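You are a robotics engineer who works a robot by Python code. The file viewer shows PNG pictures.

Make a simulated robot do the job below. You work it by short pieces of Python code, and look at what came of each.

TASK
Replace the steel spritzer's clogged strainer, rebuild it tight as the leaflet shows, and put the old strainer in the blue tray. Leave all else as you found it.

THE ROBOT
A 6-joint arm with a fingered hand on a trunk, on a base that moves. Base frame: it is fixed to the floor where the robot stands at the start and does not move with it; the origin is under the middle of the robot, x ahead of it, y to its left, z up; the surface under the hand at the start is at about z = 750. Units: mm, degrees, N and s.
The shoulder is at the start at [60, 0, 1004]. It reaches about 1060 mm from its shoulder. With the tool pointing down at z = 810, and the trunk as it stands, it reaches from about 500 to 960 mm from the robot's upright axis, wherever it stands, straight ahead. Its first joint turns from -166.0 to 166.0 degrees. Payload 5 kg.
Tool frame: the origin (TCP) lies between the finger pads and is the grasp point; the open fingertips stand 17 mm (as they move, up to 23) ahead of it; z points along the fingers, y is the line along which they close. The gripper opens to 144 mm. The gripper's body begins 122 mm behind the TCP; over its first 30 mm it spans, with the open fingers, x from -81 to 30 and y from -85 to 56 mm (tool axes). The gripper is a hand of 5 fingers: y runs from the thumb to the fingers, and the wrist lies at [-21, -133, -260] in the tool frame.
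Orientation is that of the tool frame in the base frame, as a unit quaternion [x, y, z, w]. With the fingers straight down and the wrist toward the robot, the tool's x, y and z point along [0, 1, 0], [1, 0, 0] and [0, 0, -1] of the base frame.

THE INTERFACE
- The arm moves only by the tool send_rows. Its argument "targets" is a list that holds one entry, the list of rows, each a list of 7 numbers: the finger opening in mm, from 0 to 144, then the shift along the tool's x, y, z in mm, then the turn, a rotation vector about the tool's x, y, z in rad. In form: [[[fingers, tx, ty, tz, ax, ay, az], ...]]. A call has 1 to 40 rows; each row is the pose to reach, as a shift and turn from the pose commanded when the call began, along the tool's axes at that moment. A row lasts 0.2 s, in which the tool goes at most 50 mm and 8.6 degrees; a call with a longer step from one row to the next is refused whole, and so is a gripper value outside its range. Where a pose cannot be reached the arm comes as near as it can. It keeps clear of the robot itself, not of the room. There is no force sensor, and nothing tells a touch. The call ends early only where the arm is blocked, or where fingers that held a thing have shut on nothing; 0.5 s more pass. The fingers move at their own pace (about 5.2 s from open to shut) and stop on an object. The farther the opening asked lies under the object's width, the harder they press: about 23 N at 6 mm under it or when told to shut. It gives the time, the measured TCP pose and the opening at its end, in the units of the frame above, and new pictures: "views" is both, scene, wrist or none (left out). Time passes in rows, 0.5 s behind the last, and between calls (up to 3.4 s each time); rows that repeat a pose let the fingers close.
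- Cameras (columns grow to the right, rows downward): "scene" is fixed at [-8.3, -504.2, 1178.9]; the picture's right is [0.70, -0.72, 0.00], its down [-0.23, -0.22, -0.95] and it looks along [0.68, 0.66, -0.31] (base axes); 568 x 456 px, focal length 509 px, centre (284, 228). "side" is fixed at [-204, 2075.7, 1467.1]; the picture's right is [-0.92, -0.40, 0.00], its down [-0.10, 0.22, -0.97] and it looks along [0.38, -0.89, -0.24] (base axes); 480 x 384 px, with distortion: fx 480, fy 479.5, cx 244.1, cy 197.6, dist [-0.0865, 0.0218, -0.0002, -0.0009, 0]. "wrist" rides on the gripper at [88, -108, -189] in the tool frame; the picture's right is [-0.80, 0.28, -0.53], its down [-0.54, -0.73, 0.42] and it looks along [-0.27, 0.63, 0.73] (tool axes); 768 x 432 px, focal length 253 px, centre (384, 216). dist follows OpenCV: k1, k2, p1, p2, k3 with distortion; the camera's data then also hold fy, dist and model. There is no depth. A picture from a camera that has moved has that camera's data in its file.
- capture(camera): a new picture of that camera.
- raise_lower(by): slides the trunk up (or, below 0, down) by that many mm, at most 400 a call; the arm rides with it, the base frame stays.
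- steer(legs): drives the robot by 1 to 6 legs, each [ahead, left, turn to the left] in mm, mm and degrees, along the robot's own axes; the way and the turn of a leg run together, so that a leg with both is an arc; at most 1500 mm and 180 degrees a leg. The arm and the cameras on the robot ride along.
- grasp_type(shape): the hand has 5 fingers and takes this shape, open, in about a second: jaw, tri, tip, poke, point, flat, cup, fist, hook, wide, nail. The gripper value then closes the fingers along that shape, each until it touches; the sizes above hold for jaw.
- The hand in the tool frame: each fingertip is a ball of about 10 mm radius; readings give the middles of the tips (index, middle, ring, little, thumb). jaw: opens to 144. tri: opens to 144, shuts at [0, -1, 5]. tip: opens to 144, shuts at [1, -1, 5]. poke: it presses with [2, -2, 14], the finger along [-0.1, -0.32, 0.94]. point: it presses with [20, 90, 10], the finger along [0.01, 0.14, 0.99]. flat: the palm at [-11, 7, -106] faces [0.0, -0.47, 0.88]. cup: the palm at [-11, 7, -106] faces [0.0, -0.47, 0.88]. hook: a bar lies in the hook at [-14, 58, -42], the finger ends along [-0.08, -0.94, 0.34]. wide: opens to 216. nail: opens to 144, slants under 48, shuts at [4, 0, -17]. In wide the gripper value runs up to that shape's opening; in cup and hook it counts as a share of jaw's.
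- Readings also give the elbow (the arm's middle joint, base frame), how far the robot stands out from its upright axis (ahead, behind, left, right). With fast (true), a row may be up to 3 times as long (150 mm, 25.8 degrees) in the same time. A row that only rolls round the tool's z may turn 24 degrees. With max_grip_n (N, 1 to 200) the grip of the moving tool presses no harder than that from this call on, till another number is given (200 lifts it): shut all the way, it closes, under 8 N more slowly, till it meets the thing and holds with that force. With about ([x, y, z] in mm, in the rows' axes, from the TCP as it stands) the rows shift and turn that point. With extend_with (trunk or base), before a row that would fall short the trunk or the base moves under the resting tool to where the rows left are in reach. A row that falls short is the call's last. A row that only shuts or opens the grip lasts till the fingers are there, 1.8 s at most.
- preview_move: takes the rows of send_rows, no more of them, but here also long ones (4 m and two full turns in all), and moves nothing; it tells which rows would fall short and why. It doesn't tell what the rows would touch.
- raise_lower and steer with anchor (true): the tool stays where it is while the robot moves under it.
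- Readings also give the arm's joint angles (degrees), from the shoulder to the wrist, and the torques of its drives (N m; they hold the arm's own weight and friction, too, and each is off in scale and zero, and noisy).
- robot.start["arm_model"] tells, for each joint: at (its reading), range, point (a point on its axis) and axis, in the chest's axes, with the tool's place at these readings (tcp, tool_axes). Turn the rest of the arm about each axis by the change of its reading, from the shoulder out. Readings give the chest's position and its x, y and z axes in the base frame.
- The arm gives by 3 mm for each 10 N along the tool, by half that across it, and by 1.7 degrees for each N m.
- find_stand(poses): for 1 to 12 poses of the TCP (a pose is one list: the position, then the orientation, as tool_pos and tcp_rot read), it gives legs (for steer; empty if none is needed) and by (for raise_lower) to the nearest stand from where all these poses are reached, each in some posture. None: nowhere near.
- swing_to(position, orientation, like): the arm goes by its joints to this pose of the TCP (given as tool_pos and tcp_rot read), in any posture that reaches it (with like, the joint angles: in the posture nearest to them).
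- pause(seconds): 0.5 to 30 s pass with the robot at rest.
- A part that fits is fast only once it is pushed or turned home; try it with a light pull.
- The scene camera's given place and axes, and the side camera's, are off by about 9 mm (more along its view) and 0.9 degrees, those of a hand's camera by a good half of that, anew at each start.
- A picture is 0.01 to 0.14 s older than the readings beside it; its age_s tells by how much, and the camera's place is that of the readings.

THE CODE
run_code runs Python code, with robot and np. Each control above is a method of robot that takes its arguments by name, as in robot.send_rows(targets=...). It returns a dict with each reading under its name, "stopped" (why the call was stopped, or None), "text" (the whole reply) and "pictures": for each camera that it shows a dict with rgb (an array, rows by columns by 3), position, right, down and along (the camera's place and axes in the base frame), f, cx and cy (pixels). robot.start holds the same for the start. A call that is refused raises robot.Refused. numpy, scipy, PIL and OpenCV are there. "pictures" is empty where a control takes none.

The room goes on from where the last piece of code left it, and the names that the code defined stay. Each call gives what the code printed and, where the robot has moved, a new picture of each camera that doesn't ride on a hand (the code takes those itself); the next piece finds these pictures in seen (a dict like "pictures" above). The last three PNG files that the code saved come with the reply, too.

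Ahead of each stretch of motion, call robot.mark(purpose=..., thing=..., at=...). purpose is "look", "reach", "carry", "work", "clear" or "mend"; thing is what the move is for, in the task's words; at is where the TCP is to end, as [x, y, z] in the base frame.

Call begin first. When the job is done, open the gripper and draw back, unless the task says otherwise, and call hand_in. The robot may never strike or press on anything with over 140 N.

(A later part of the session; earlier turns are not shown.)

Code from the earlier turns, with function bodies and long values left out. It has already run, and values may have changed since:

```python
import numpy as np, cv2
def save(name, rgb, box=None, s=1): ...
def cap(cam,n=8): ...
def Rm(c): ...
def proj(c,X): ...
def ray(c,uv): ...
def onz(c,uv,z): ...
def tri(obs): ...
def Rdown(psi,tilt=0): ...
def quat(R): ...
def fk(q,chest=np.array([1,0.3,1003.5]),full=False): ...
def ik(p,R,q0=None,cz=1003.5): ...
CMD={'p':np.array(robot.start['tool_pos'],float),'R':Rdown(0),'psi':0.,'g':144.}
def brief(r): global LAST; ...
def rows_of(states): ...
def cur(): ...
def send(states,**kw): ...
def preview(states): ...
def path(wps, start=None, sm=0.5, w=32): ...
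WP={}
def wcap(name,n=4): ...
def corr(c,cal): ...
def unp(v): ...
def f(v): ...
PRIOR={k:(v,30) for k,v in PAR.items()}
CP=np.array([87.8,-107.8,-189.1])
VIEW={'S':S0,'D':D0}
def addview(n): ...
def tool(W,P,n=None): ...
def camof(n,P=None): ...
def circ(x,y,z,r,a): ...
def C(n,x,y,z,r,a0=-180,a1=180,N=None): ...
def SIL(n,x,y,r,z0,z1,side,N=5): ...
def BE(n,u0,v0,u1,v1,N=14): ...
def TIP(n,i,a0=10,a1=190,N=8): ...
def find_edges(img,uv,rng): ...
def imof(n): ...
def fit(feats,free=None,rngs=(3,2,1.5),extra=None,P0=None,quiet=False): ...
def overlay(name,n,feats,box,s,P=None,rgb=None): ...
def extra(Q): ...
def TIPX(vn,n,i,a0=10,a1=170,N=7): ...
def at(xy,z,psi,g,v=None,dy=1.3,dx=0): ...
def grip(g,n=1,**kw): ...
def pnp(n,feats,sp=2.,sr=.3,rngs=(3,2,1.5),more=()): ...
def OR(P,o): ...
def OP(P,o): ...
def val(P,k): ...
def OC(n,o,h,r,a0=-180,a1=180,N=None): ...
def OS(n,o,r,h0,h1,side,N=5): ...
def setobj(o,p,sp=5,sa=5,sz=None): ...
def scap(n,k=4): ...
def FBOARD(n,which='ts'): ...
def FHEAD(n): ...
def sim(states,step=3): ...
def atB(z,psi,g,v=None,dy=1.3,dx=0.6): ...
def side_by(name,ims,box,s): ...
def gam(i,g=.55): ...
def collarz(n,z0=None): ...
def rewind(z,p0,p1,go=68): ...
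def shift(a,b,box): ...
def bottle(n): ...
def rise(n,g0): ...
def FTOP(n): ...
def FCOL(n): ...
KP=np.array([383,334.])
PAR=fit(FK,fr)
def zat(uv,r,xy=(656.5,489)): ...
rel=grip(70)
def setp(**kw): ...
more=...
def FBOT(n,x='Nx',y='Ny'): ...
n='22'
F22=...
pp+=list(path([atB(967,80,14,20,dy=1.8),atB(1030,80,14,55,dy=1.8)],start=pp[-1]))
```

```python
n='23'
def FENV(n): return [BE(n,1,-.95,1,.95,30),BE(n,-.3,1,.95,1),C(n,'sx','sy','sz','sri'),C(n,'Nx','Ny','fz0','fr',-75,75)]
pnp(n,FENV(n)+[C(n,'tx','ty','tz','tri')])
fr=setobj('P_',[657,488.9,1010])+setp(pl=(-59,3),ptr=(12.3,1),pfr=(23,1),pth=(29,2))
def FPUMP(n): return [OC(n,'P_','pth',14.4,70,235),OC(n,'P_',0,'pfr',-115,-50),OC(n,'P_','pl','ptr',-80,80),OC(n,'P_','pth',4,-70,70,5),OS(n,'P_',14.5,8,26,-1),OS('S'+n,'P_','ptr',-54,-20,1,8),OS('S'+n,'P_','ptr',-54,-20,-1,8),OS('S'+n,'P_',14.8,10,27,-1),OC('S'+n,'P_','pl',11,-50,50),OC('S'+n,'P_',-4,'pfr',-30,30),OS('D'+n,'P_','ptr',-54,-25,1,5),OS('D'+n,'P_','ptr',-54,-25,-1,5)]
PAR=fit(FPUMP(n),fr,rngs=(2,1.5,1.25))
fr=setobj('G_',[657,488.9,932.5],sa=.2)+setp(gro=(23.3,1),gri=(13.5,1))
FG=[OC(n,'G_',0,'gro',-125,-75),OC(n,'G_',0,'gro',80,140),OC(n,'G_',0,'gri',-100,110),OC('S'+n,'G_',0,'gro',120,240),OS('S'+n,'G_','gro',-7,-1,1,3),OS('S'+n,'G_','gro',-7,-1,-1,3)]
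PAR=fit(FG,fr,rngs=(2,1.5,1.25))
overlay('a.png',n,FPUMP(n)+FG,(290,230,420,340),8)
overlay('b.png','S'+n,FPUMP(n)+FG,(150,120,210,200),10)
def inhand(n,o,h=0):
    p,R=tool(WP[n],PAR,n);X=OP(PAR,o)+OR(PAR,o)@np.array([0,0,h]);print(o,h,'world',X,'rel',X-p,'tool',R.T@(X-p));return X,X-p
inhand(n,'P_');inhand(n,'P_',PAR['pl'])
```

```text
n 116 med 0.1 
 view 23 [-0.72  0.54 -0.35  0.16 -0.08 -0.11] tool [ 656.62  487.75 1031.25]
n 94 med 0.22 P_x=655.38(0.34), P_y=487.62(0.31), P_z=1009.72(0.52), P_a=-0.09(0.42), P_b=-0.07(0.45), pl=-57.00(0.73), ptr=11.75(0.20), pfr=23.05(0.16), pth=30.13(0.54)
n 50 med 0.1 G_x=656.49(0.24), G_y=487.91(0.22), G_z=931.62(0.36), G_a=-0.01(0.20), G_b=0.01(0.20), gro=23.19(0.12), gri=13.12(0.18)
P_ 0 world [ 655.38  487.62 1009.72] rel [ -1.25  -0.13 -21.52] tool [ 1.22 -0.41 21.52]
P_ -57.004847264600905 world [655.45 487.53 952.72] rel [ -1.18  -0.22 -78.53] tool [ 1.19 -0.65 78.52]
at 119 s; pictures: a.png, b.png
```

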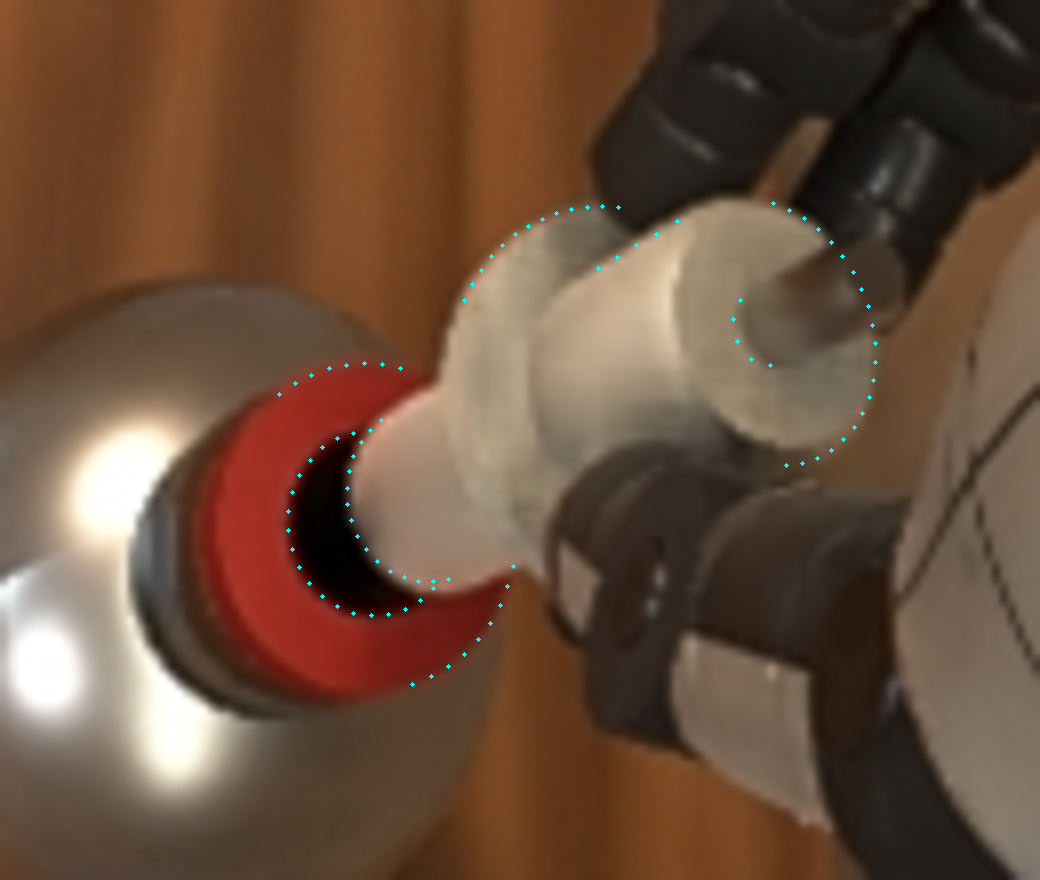

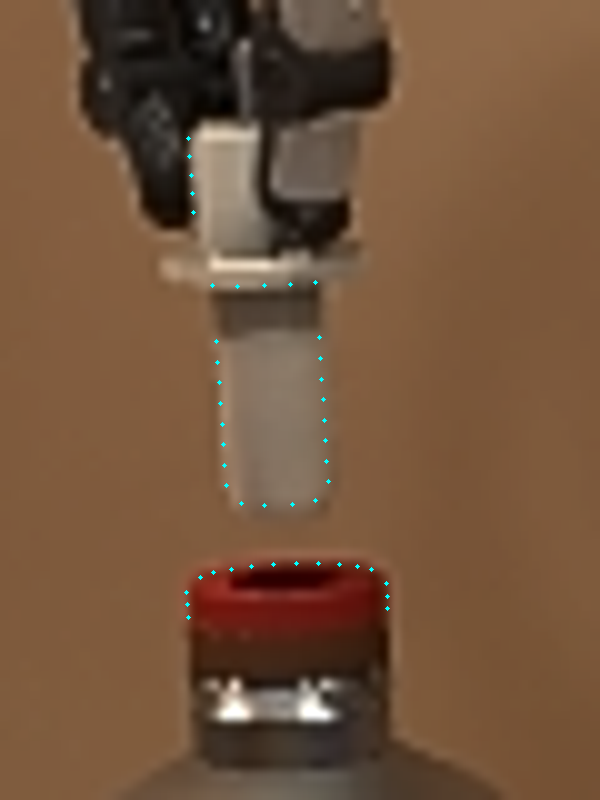

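```python
TH=np.array([PAR['tx'],PAR['ty']])
tp=TH+[2.0,0.2]
robot.mark(purpose='carry',thing="spritzer's pump",at=[450,448,837])
send(path([(590,476,1030,80,14,130),(tp[0]+12,tp[1]+2,950,80,14,190),(*tp,915,80,14,130),(*tp,885,80,14,70)]))
n='24';wcap(n);scap(n)
F24=[BE(n,-1,-.2,-1,.95,24),BE(n,-.95,1,.2,1,14)]
fr=setobj('P_',[448.3,447.7,865]);setp(pl=(-57,1))
overlay('a.png',n,F24+FPUMP(n)+[C(n,'tx','ty','tz','tri')],(220,180,460,432),5)
overlay('b.png','S'+n,FPUMP(n),(80,200,150,290),10)
```

```text
t 122.0 stop None pos [450.3, 450.0, 885.6] err [0.04 2.06 0.6 ] rerr [-0.1   0.12 -0.1 ] g 22.2
  tips [[12.2, 19.7, 6.1], [-12.0, 20.0, 5.2], [-35.0, -5.8, -93.5], [-52.5, -8.1, -101.1], [0.5, -22.3, 4.2]]
  q [-39.0, 15.3, 0.0, 107.0, 31.7, 41.7, -82.1] tq [1.5, -19.13, 1.09, -16.57, 1.65, -0.21, 0.07] chest [0.8, 0.9, 1003.3]
at 122 s; pictures: scene, side, a.png, b.png
```

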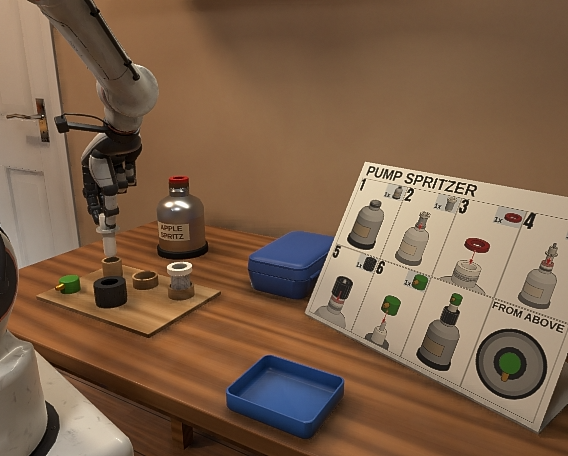

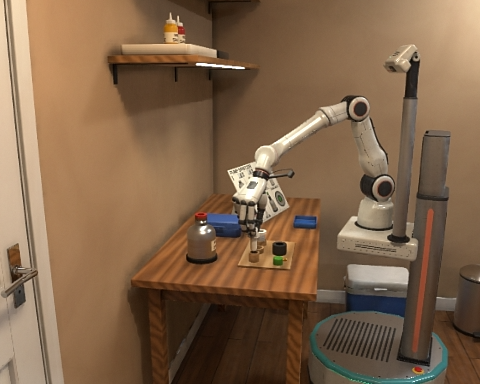

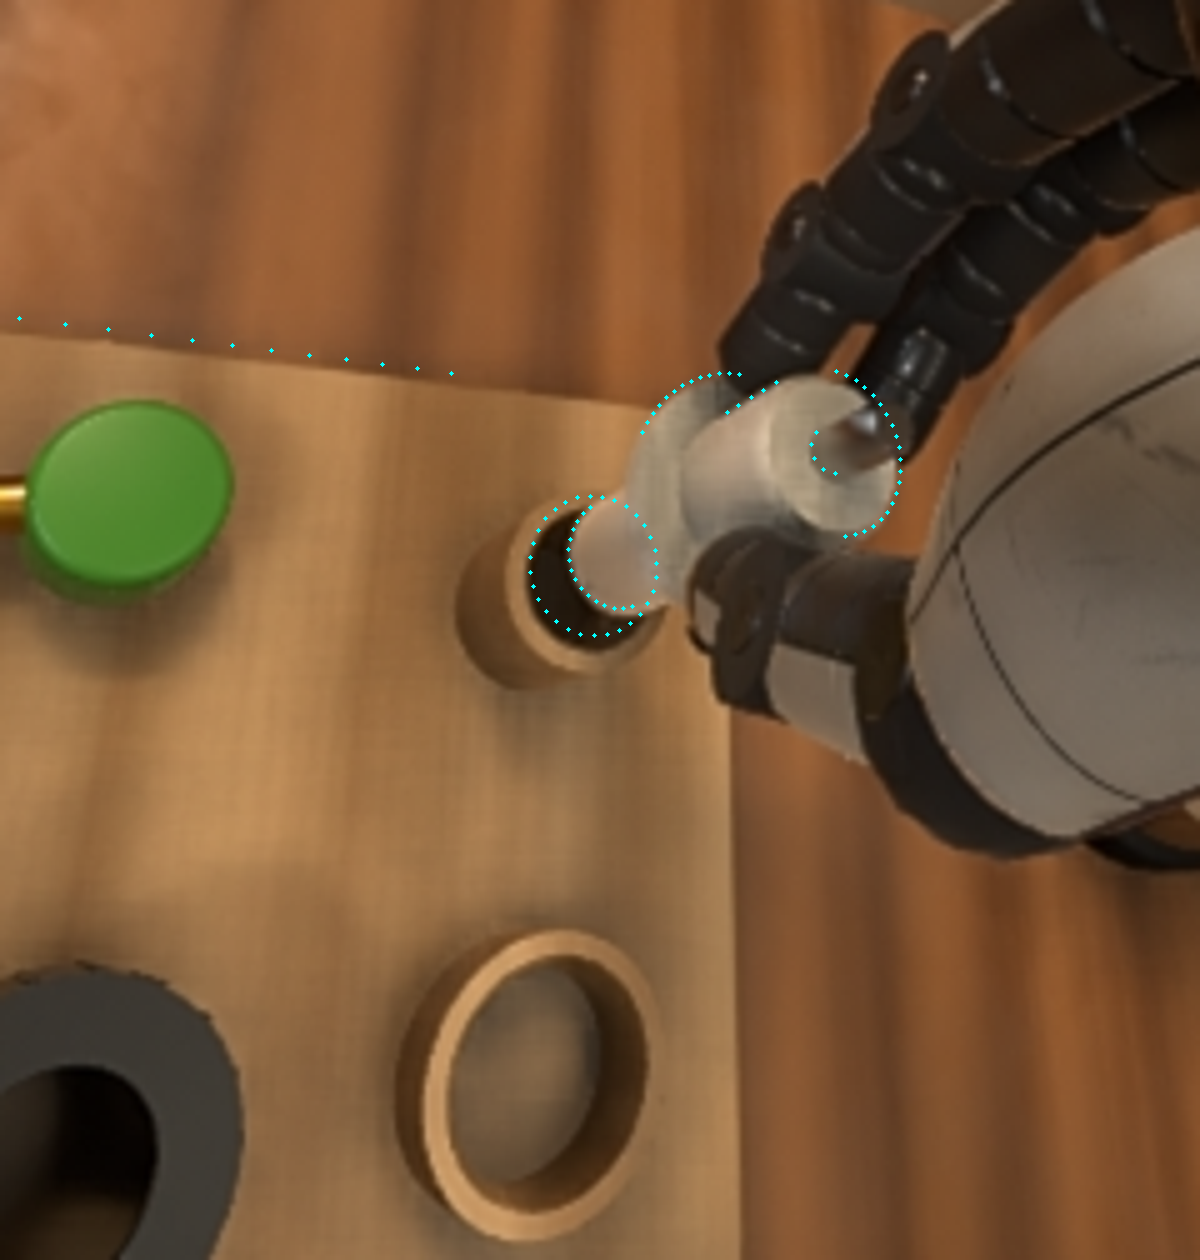

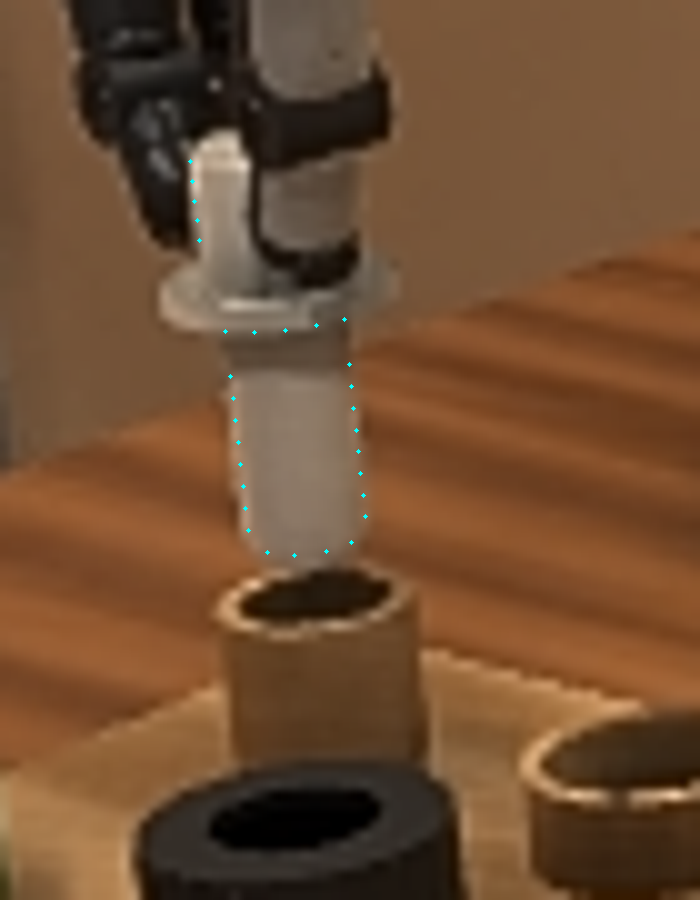

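```python
n='24'
def initv(n):
    W=WP[n];d=(W['tp']+W['position']-W['tR']@CP)/2-W['cp']-np.array([PAR['ox'],PAR['oy'],PAR['oz']])
    for i in range(3):PAR[f'v{n}_{i}']=d[i]
initv(n)
F24+=[C(n,'tx','ty','tz','tri',-70,120),C(n,'sx','sy','sz','sri'),BE(n,1,-.3,1,.4,12)]
pnp(n,F24,rngs=(2,1.5,1.25))
fr=setobj('P_',[448.3,449,865])
PAR=fit(FPUMP(n)[:-2],fr,rngs=(2,1.5,1.25))
X,rl=inhand(n,'P_',-58.5);inhand(n,'P_',0)
d=TH-X[:2];print(d)
assert np.linalg.norm(d)<4
zt=CMD['p'][2]-(X[2]-757.0)
p=CMD['p'][:2]+d
send(path([(*p,878,80,14,30),(*p,zt+7,80,14,55),(*p,zt-.5,80,14,18)],sm=.4))
n='25';wcap(n);scap(n)
save('a.png',WP[n]['rgb'],(250,200,450,370),5)
save('b.png',VIEW['S'+n]['rgb'],(80,200,150,290),9)
```

```text
n 101 med 0.08 
 view 24 [ 0.06  3.17  0.25 -0.06  0.2  -0.13] tool [450.08 450.6  885.04]
n 82 med 0.22 P_x=448.34(0.20), P_y=449.93(0.22), P_z=864.17(0.37), P_a=0.31(0.19), P_b=-0.47(0.18)
P_ -58.5 world [448.81 450.25 805.68] rel [ -1.27  -0.35 -79.36] tool [ 0.94 -0.44 79.37]
P_ 0 world [448.34 449.93 864.17] rel [ -1.75  -0.67 -20.87] tool [ 1.54 -0.93 20.87]
[-0.55 -2.51]
t 124.0 stop None pos [450.4, 445.5, 840.0] err [0.7  0.07 4.18] rerr [ 0.24  0.09 -0.21] g 22.2
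  tips [[13.1, 19.9, 5.9], [-12.0, 20.0, 5.2], [-35.0, -5.8, -93.5], [-52.5, -8.1, -101.1], [0.3, -22.1, 4.5]]
  q [-38.6, 18.7, 0.0, 109.8, 40.2, 36.8, -89.5] tq [2.54, -15.4, 1.5, -12.28, 0.35, -0.4, -0.08] chest [0.4, 0.5, 1003.5]
at 124 s; pictures: scene, side, a.png, b.png
```

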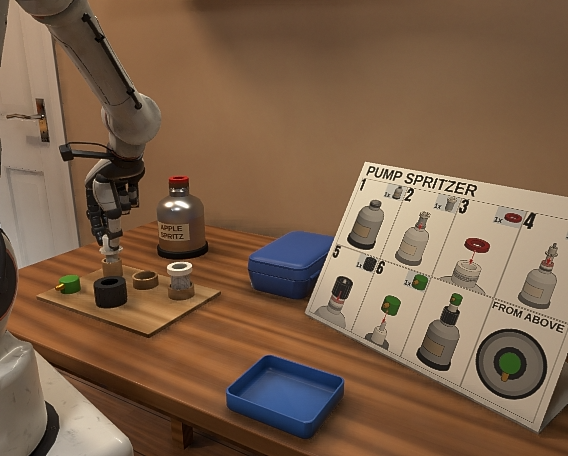

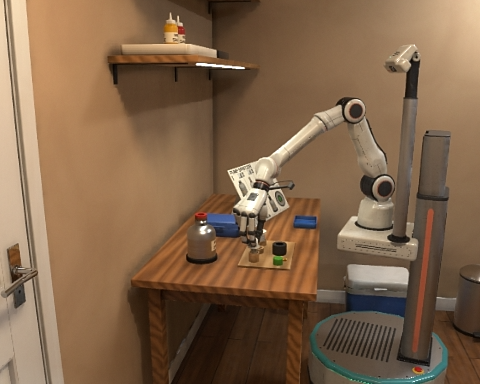

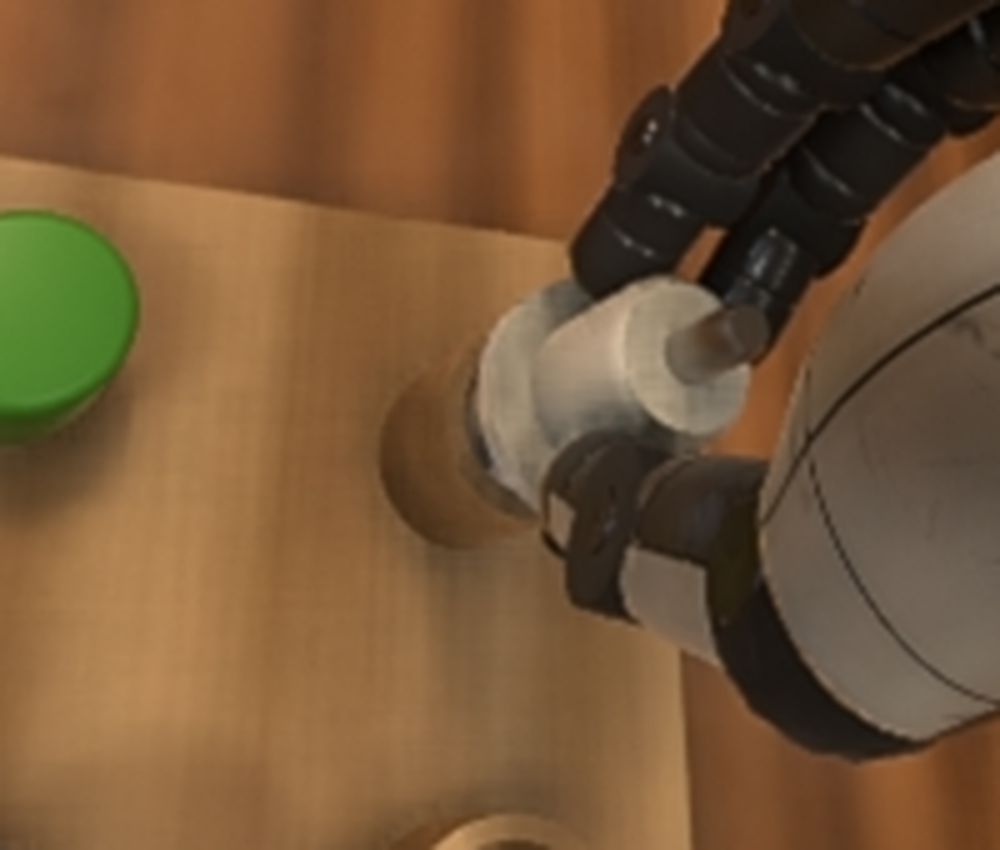

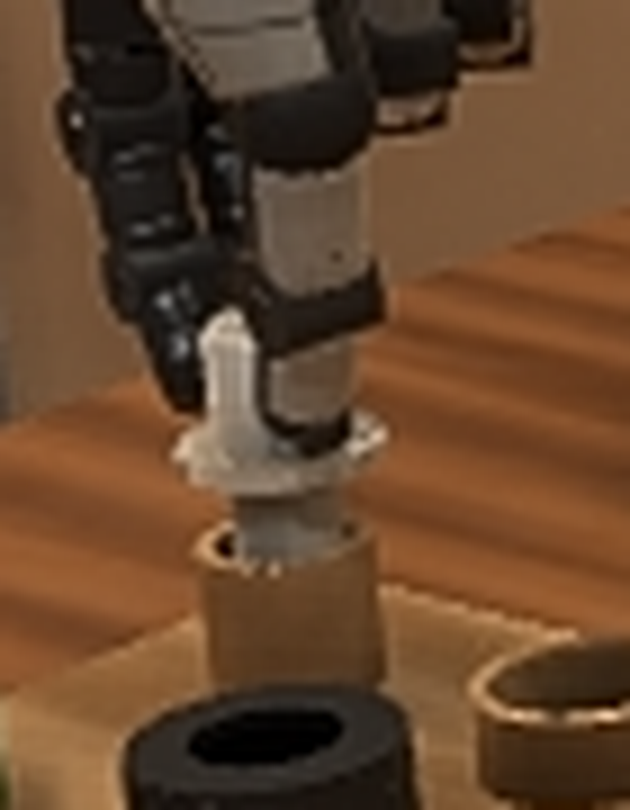

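```python
robot.mark(purpose='clear',thing="spritzer's pump",at=[450,446,895])
p=CMD['p'][:2].copy()
rel=[(*p,838,80,14),(*p,838,80,46)]
send(rel+list(path([(*p,895,80,58,110)],start=rel[-1],sm=.4)))
n='26';wcap(n);scap(n)
robot.mark(purpose='reach',thing="spritzer's red sealing ring",at=[657,488,935.5])
B=np.array([657.6,488.4])
send(path([(490,455,950,80,64,170),(610,480,975,80,64,200),atB(972,80,62,140,dy=0),atB(935.5,80,58,60,dy=0)]))
n='27';wcap(n);scap(n)
initv(n);pnp(n,FENV(n),rngs=(2,1.5,1.25))
fr=setobj('G_',[656.6,488.2,932],sa=.2,sz=.5)
FG=[OC(n,'G_',0,'gro',-220,-75),OC(n,'G_',0,'gri'),OC('S25','G_',0,'gro',120,240),OS('S25','G_','gro',-7,-1,1,3),OS('S25','G_','gro',-7,-1,-1,3)]
PAR=fit(FG,fr+['gro','gri'],rngs=(2,1.5,1.25));inhand(n,'G_')
overlay('a.png',n,FG+[TIP(n,0),TIP(n,1)],(290,210,430,340),7)
overlay('b.png','S'+n,[TIPX('S'+n,n,0),TIPX('S'+n,n,4)],(90,140,220,290),7)
```

```text
t 126.7 stop None pos [449.5, 445.2, 894.6] err [-0.2  -0.23 -0.4 ] rerr [-0.11  0.01  0.02] g 58.5
  tips [[12.1, 38.8, 6.0], [-12.9, 39.2, 5.4], [-34.9, -9.5, -78.1], [-52.0, -12.2, -88.0], [-0.6, -39.4, 3.8]]
  q [-38.7, 14.4, 0.0, 107.2, 30.8, 42.5, -81.8] tq [1.18, -17.65, 0.59, -17.22, 1.49, -0.08, 0.19] chest [0.7, 0.8, 1003.3]
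t 129.6 stop None pos [657.6, 491.0, 935.6] err [-0.29  2.   -1.7 ] rerr [0.01 0.11 0.02] g 59.0
  tips [[13.0, 39.1, 6.9], [-12.6, 39.1, 5.7], [-34.2, -9.6, -80.3], [-52.0, -12.2, -88.0], [0.2, -41.4, 4.2]]
  q [-30.7, 45.6, 0.0, 53.3, 12.9, 69.7, -79.7] tq [1.26, -28.31, 0.7, -18.56, 2.27, -0.31, 0.11] chest [2.2, 1.7, 1003.3]
n 91 med 0.07 
 view 27 [-0.65  0.91 -0.46  0.13 -0.12 -0.09] tool [657.01 489.4  936.63]
n 84 med 0.06 G_x=656.92(0.23), G_y=488.19(0.20), G_z=931.65(0.41), G_a=-0.03(0.19), G_b=-0.01(0.19), gro=23.47(0.10), gri=13.38(0.06)
G_ 0 world [656.92 488.19 931.65] rel [-0.09 -1.21 -4.98] tool [-0.12 -1.22  4.97]
at 130 s; pictures: scene, side, a.png, b.png
```

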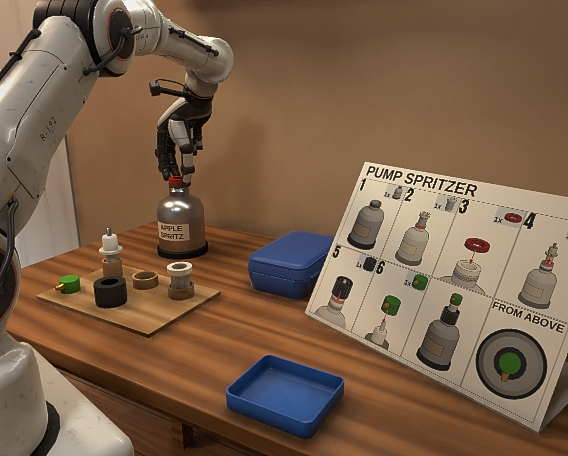

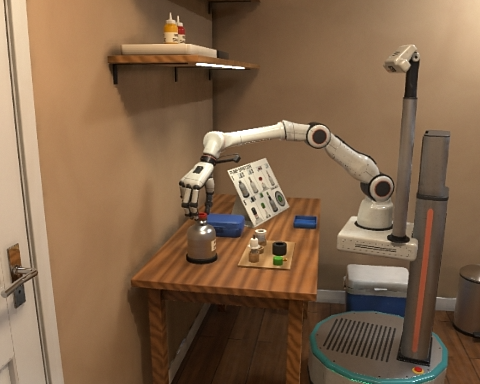

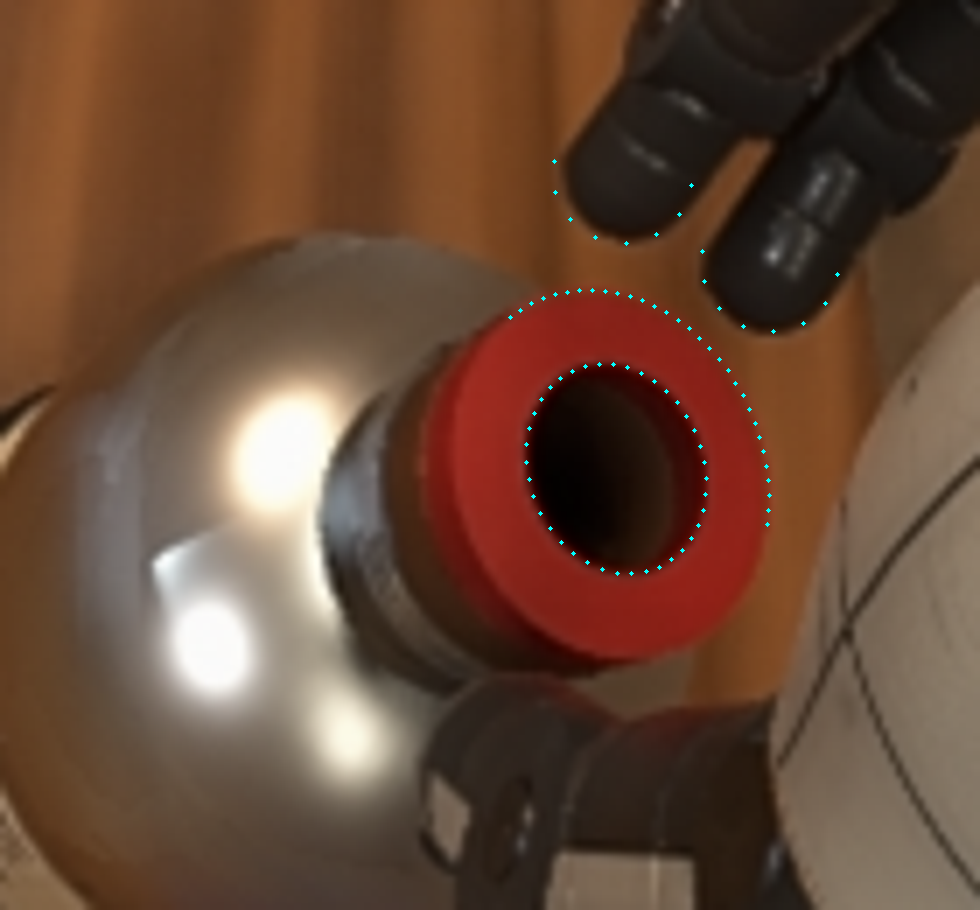

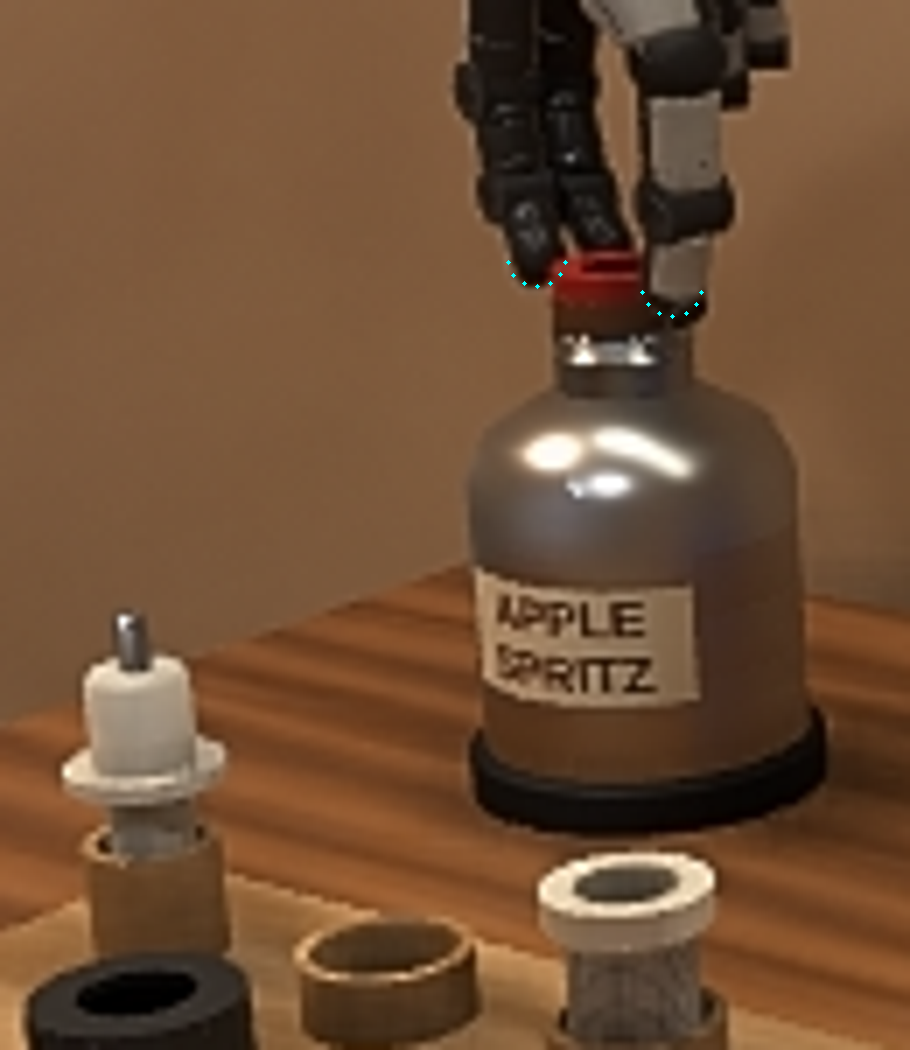

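```python
robot.mark(purpose='carry',thing="spritzer's red sealing ring",at=[356,435,794])
p=CMD['p']+[0,-.8,-2.4]
pp=[(*p,80,55),(*p,80,30),(*p,80,30),(*p,80,30)]
pp+=list(path([(*(p+[0,0,6]),80,30,15),(*(p+[0,0,25]),80,30,45)],start=pp[-1],sm=.4))
send(pp,max_grip_n=6)
n='28';wcap(n);scap(n)
save('a.png',WP[n]['rgb'],(290,210,430,340),7)
save('b.png',VIEW['S'+n]['rgb'],(145,130,215,210),11)
```

```text
t 132.7 stop None pos [657.9, 488.2, 960.4] err [0.01 0.   0.5 ] rerr [0.01 0.11 0.02] g 38.7
  tips [[12.9, 28.3, 5.7], [-12.4, 27.7, 5.1], [-35.7, -6.2, -93.3], [-52.6, -7.3, -100.8], [0.0, -31.8, 3.7]]
  q [-30.5, 45.1, 0.0, 50.7, 11.0, 72.9, -79.2] tq [1.44, -26.3, 0.39, -18.29, 2.22, -0.24, 0.15] chest [2.1, 1.6, 1003.3]
at 133 s; pictures: scene, side, a.png, b.png
```

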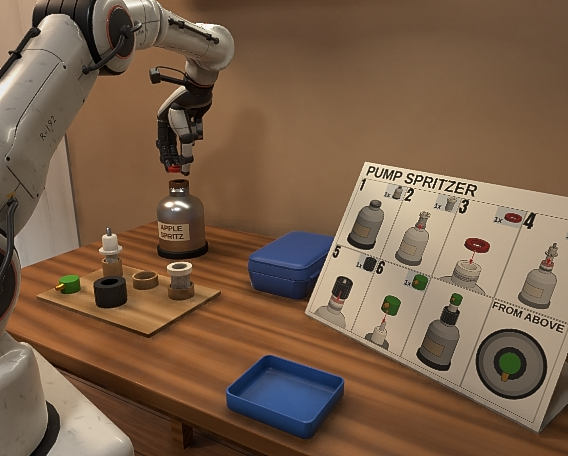

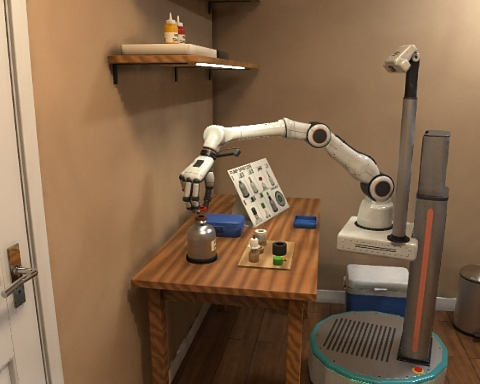

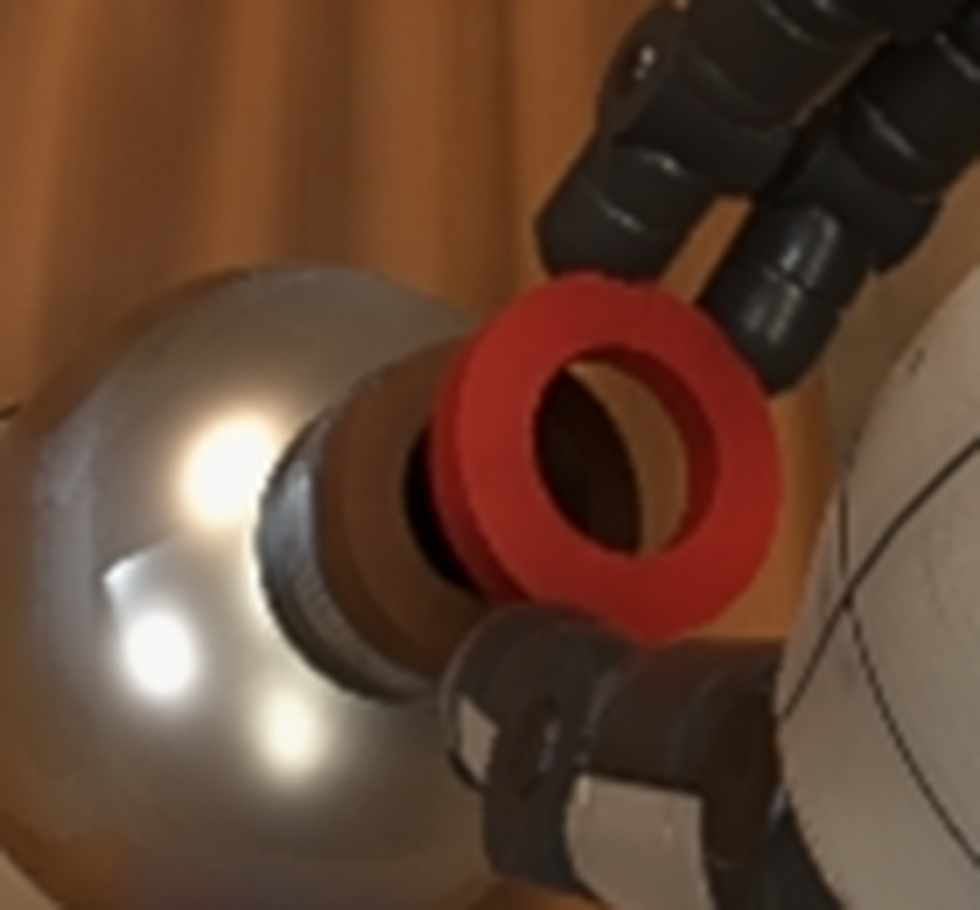

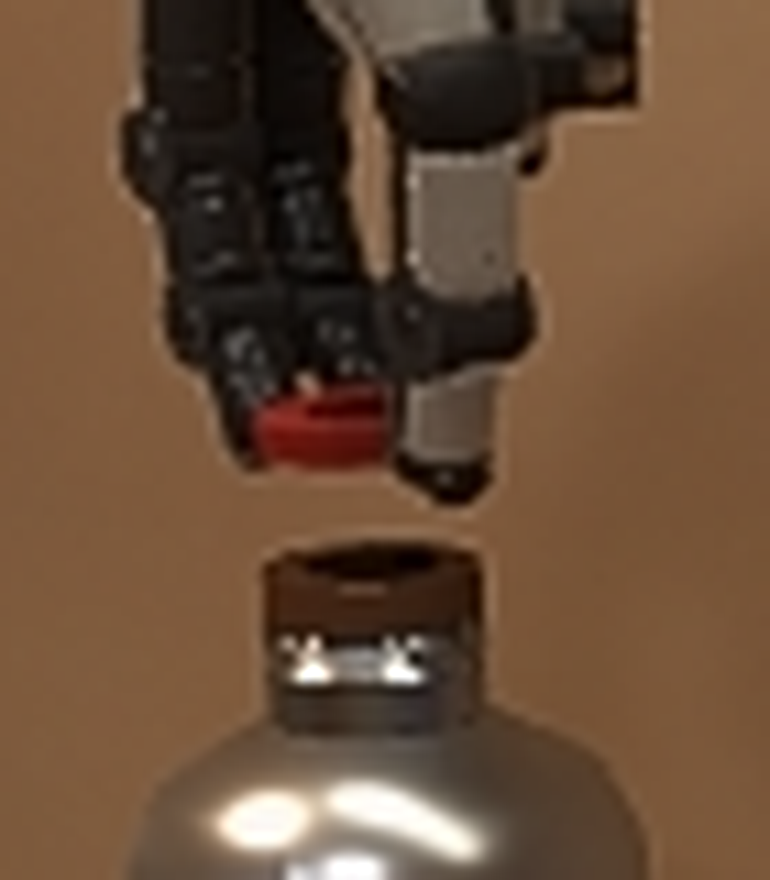

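```python
n='28';initv(n);pnp(n,FENV(n),rngs=(2,1.5,1.25))
fr=setobj('G_',[657,488.5,958],sa=3,sz=3);PAR.update(gro=23.4,gri=13.35)
def FGAS(n): return [OC(n,'G_',0,'gro',-230,-75),OC(n,'G_',0,'gri',-110,110),OC(n,'G_',-8,'gri',135,225),OC('S'+n,'G_',-8,'gro',-70,10),OC('S'+n,'G_',0,'gro',180,250),OS('S'+n,'G_','gro',-7,-1,-1,3)]
PAR=fit(FGAS(n),fr,rngs=(2,1.5,1.25));X,rl=inhand(n,'G_',-8)
fr=setobj('H_',[355,435.4,756.8],sa=.05,sz=.3)
FHB=[OC(m,'H_',24.5,18.7,100,260) for m in ('6','20','24')]+[OC(m,'H_',0,18.7,10,70) for m in ('6','20')]+[OC('S28','H_',0,18.7,-50,80),OS('S28','H_',18.7,3,22,1),OC('S28','H_',25.5,18.7,110,250)]
PAR=fit(FHB,fr,rngs=(2,1.5,1.25));HP=OP(PAR,'H_')[:2].copy()
assert abs(PAR['G_a'])<6 and abs(PAR['G_b'])<6 and -14<rl[2]<-7
p=HP-rl[:2]+[.8,0];zt=783.0-rl[2]-1.0
pp=path([(600,480,965,80,30,130),(400,442,925,90,30,210),(*p,885,90,30,170),(*p,zt+35,90,30,130),(*p,zt+8,90,30,60),(*p,zt+1,90,30,20)])
send(pp)
n='29';wcap(n);scap(n)
initv(n);pnp(n,[BE(n,-1,-.95,-1,.95,24),BE(n,-.95,1,-.6,1,8)],sp=1.5,rngs=(2,1.5,1.25))
fr=setobj('G_',[*HP,792],sa=3,sz=3);PAR=fit(FGAS(n),fr,rngs=(2.5,1.5,1.25));inhand(n,'G_',-8)
overlay('a.png',n,FGAS(n),(290,210,430,340),6)
overlay('b.png','S'+n,FGAS(n),(35,215,135,310),9)
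```

```text
n 97 med 0.1 
 view 28 [-0.04 -1.21  0.48  0.19 -0.17 -0.14] tool [657.62 486.48 960.17]
n 84 med 0.14 G_x=656.69(0.21), G_y=486.70(0.19), G_z=958.34(0.37), G_a=0.15(0.50), G_b=-2.08(0.45)
G_ -8 world [656.98 486.72 950.35] rel [-0.64  0.25 -9.83] tool [0.7  0.1  9.82]
n 105 med 0.21 H_x=352.70(0.10), H_y=440.69(0.13), H_z=757.13(0.16), H_a=-0.00(0.05), H_b=0.00(0.05)
t 136.6 stop None pos [353.4, 441.2, 793.2] err [-0.74  0.76  0.37] rerr [-0.   -0.11 -0.34] g 37.8
  tips [[11.7, 28.7, 6.4], [-12.7, 28.4, 5.6], [-35.7, -6.2, -93.3], [-52.6, -7.3, -100.8], [1.0, -30.8, 5.0]]
  q [-44.4, 15.8, 0.0, 122.2, 54.6, 33.2, -107.4] tq [1.6, -14.93, 0.03, -12.44, 0.92, 0.31, -0.04] chest [1.1, 0.6, 1003.5]
n 20 med 0.08 
 view 29 [-1.46  0.91  0.33  0.1   0.08 -0.36] tool [352.44 440.84 792.95]
n 86 med 0.15 G_x=351.64(0.17), G_y=441.61(0.21), G_z=790.69(0.36), G_a=0.71(0.45), G_b=0.60(0.46)
G_ -8 world [351.56 441.71 782.69] rel [ -0.89   0.87 -10.26] tool [ 0.88  0.85 10.26]
at 137 s; pictures: scene, side, a.png, b.png
```

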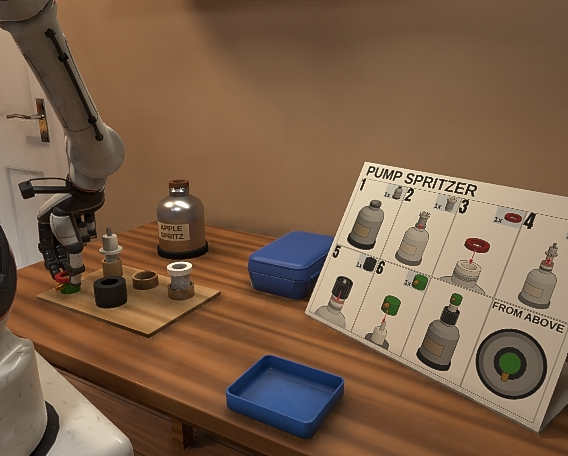

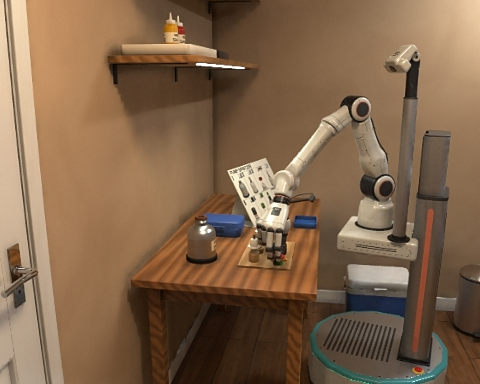

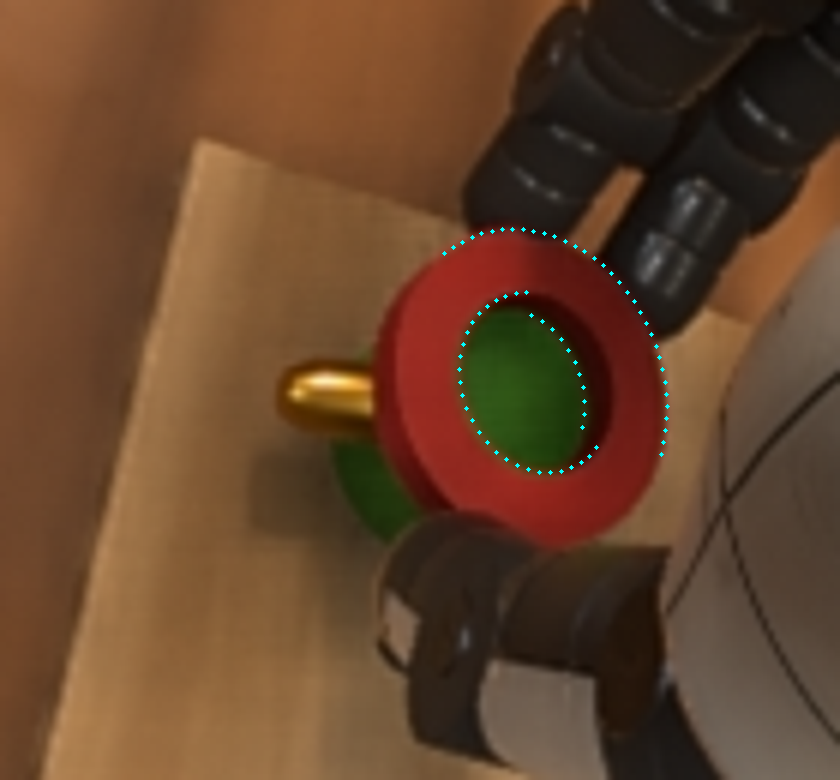

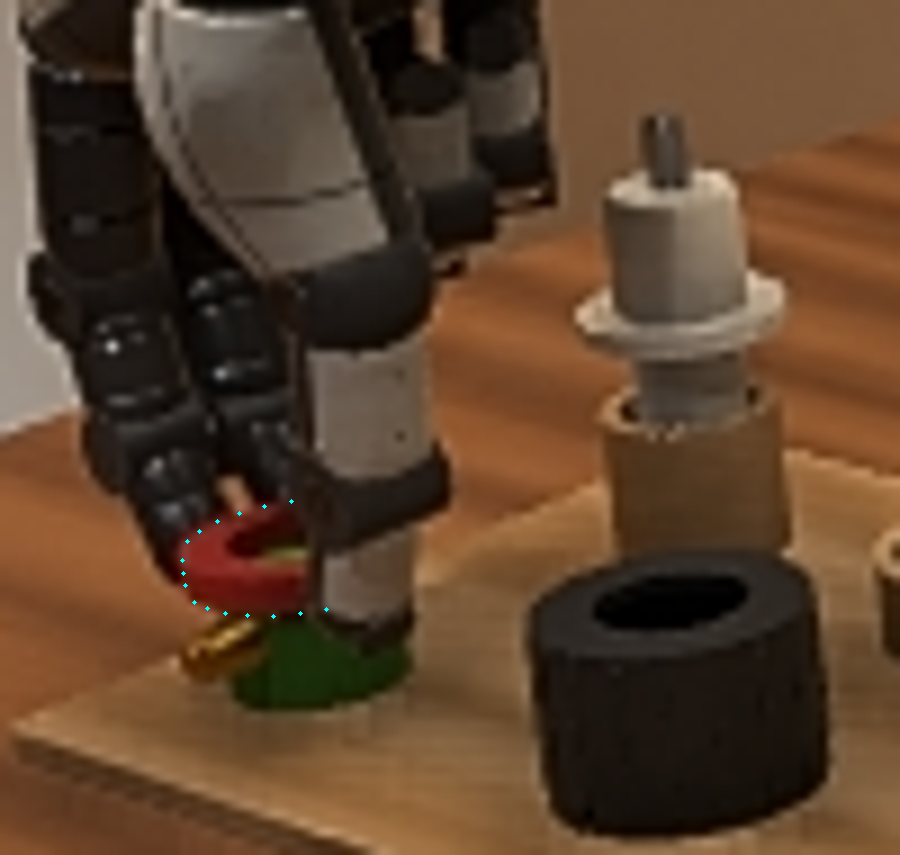

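```python
robot.mark(purpose='clear',thing="spritzer's red sealing ring",at=[354,440,860])
p=CMD['p'].copy();GPOSE=p.copy()
rel=[(*p,90,41),(*p,90,56)]
send(rel+list(path([(p[0],p[1],860,90,60,120)],start=rel[-1],sm=.4)))
n='30';wcap(n);scap(n)
initv(n);pnp(n,[BE(n,-1,-.95,-1,.95,24),BE(n,-.95,1,-.1,1,12),C(n,'sx','sy','sz','sri',-60,120)],sp=1.5,rngs=(2,1.5,1.25))
fr=setobj('G_',[352,441.6,791],sa=.2,sz=1)
def FGAS0(n): return [OC(n,'G_',0,'gro',-270,-80),OC(n,'G_',0,'gri',-110,110),OC('S'+n,'G_',-8,'gro',-70,70),OC('S'+n,'G_',0,'gro',110,250),OS('S'+n,'G_','gro',-7,-1,-1,3),OS('S'+n,'G_','gro',-7,-1,1,3)]
PAR=fit(FGAS0(n),fr,rngs=(3,1.5,1.25));GP=OP(PAR,'G_').copy()
overlay('c.png',n,FGAS0(n),(270,220,430,360),5)
robot.mark(purpose='reach',thing="old strainer",at=[657,488,924])
B=np.array([657.6,488.0])
send(path([(390,446,915,88,62,150),(520,468,958,84,62,220),(615,482,965,80,62,200),atB(960,80,62,140,dy=0),atB(923.2,80,58,60,dy=0)]))
n='31';wcap(n);scap(n)
initv(n);pnp(n,FENV(n),rngs=(2,1.5,1.25))
fr=setobj('O_',[656.8,488.4,924],sa=.2,sz=.5)
FO=[OC(n,'O_',0,23.4,-220,-75),OC(n,'O_',0,14.3,-100,100),OC('S30','O_',0,23.4,120,240),OS('S30','O_',23.4,-9,-1,1,3),OS('S30','O_',23.4,-9,-1,-1,3)]
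PAR=fit(FO,fr,rngs=(2,1.5,1.25));inhand(n,'O_')
overlay('a.png',n,FO+[TIP(n,0),TIP(n,1)],(290,210,430,340),6)
overlay('b.png','S'+n,[TIPX('S'+n,n,0),TIPX('S'+n,n,4)],(40,140,220,320),6)
```

```text
t 139.0 stop None pos [353.0, 440.5, 860.1] err [-1.14  0.06  0.1 ] rerr [ 0.11 -0.34 -0.11] g 57.9
  tips [[13.3, 38.8, 6.2], [-13.5, 39.9, 6.1], [-35.0, -9.3, -79.1], [-51.0, -12.3, -87.0], [-0.5, -40.1, 4.3]]
  q [-44.3, 8.7, 0.0, 120.1, 40.1, 39.2, -94.2] tq [1.18, -15.53, 1.13, -16.54, 1.36, 0.32, 0.19] chest [1.2, 0.7, 1003.4]
n 34 med 0.1 
 view 30 [-0.84  0.37 -1.42 -0.02  0.09 -0.22] tool [353.06 440.3  858.37]
n 81 med 0.26 G_x=350.82(0.15), G_y=441.04(0.19), G_z=791.21(0.29), G_a=-0.14(0.19), G_b=0.15(0.19)
t 142.5 stop None pos [658.1, 489.2, 922.3] err [ 0.21  0.6  -2.7 ] rerr [0.01 0.11 0.24] g 57.9
  tips [[13.3, 38.8, 6.2], [-13.5, 39.9, 6.1], [-35.0, -9.3, -79.1], [-51.0, -12.3, -87.0], [0.3, -40.5, 4.0]]
  q [-30.6, 45.8, 0.0, 54.8, 14.2, 68.0, -80.8] tq [1.2, -27.19, 0.71, -18.56, 2.32, -0.26, 0.07] chest [1.5, 0.7, 1004.2]
n 91 med 0.11 
 view 31 [ 0.25  0.59 -1.59  0.13 -0.07  0.14] tool [657.91 488.67 923.2 ]
n 73 med 0.26 O_x=656.29(0.18), O_y=488.72(0.19), O_z=924.41(0.34), O_a=0.15(0.19), O_b=-0.19(0.19)
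O_ 0 world [656.29 488.72 924.41] rel [-1.62  0.05  1.21] tool [ 1.6  -0.23 -1.21]
at 142 s; pictures: scene, side, c.png, a.png, b.png
```

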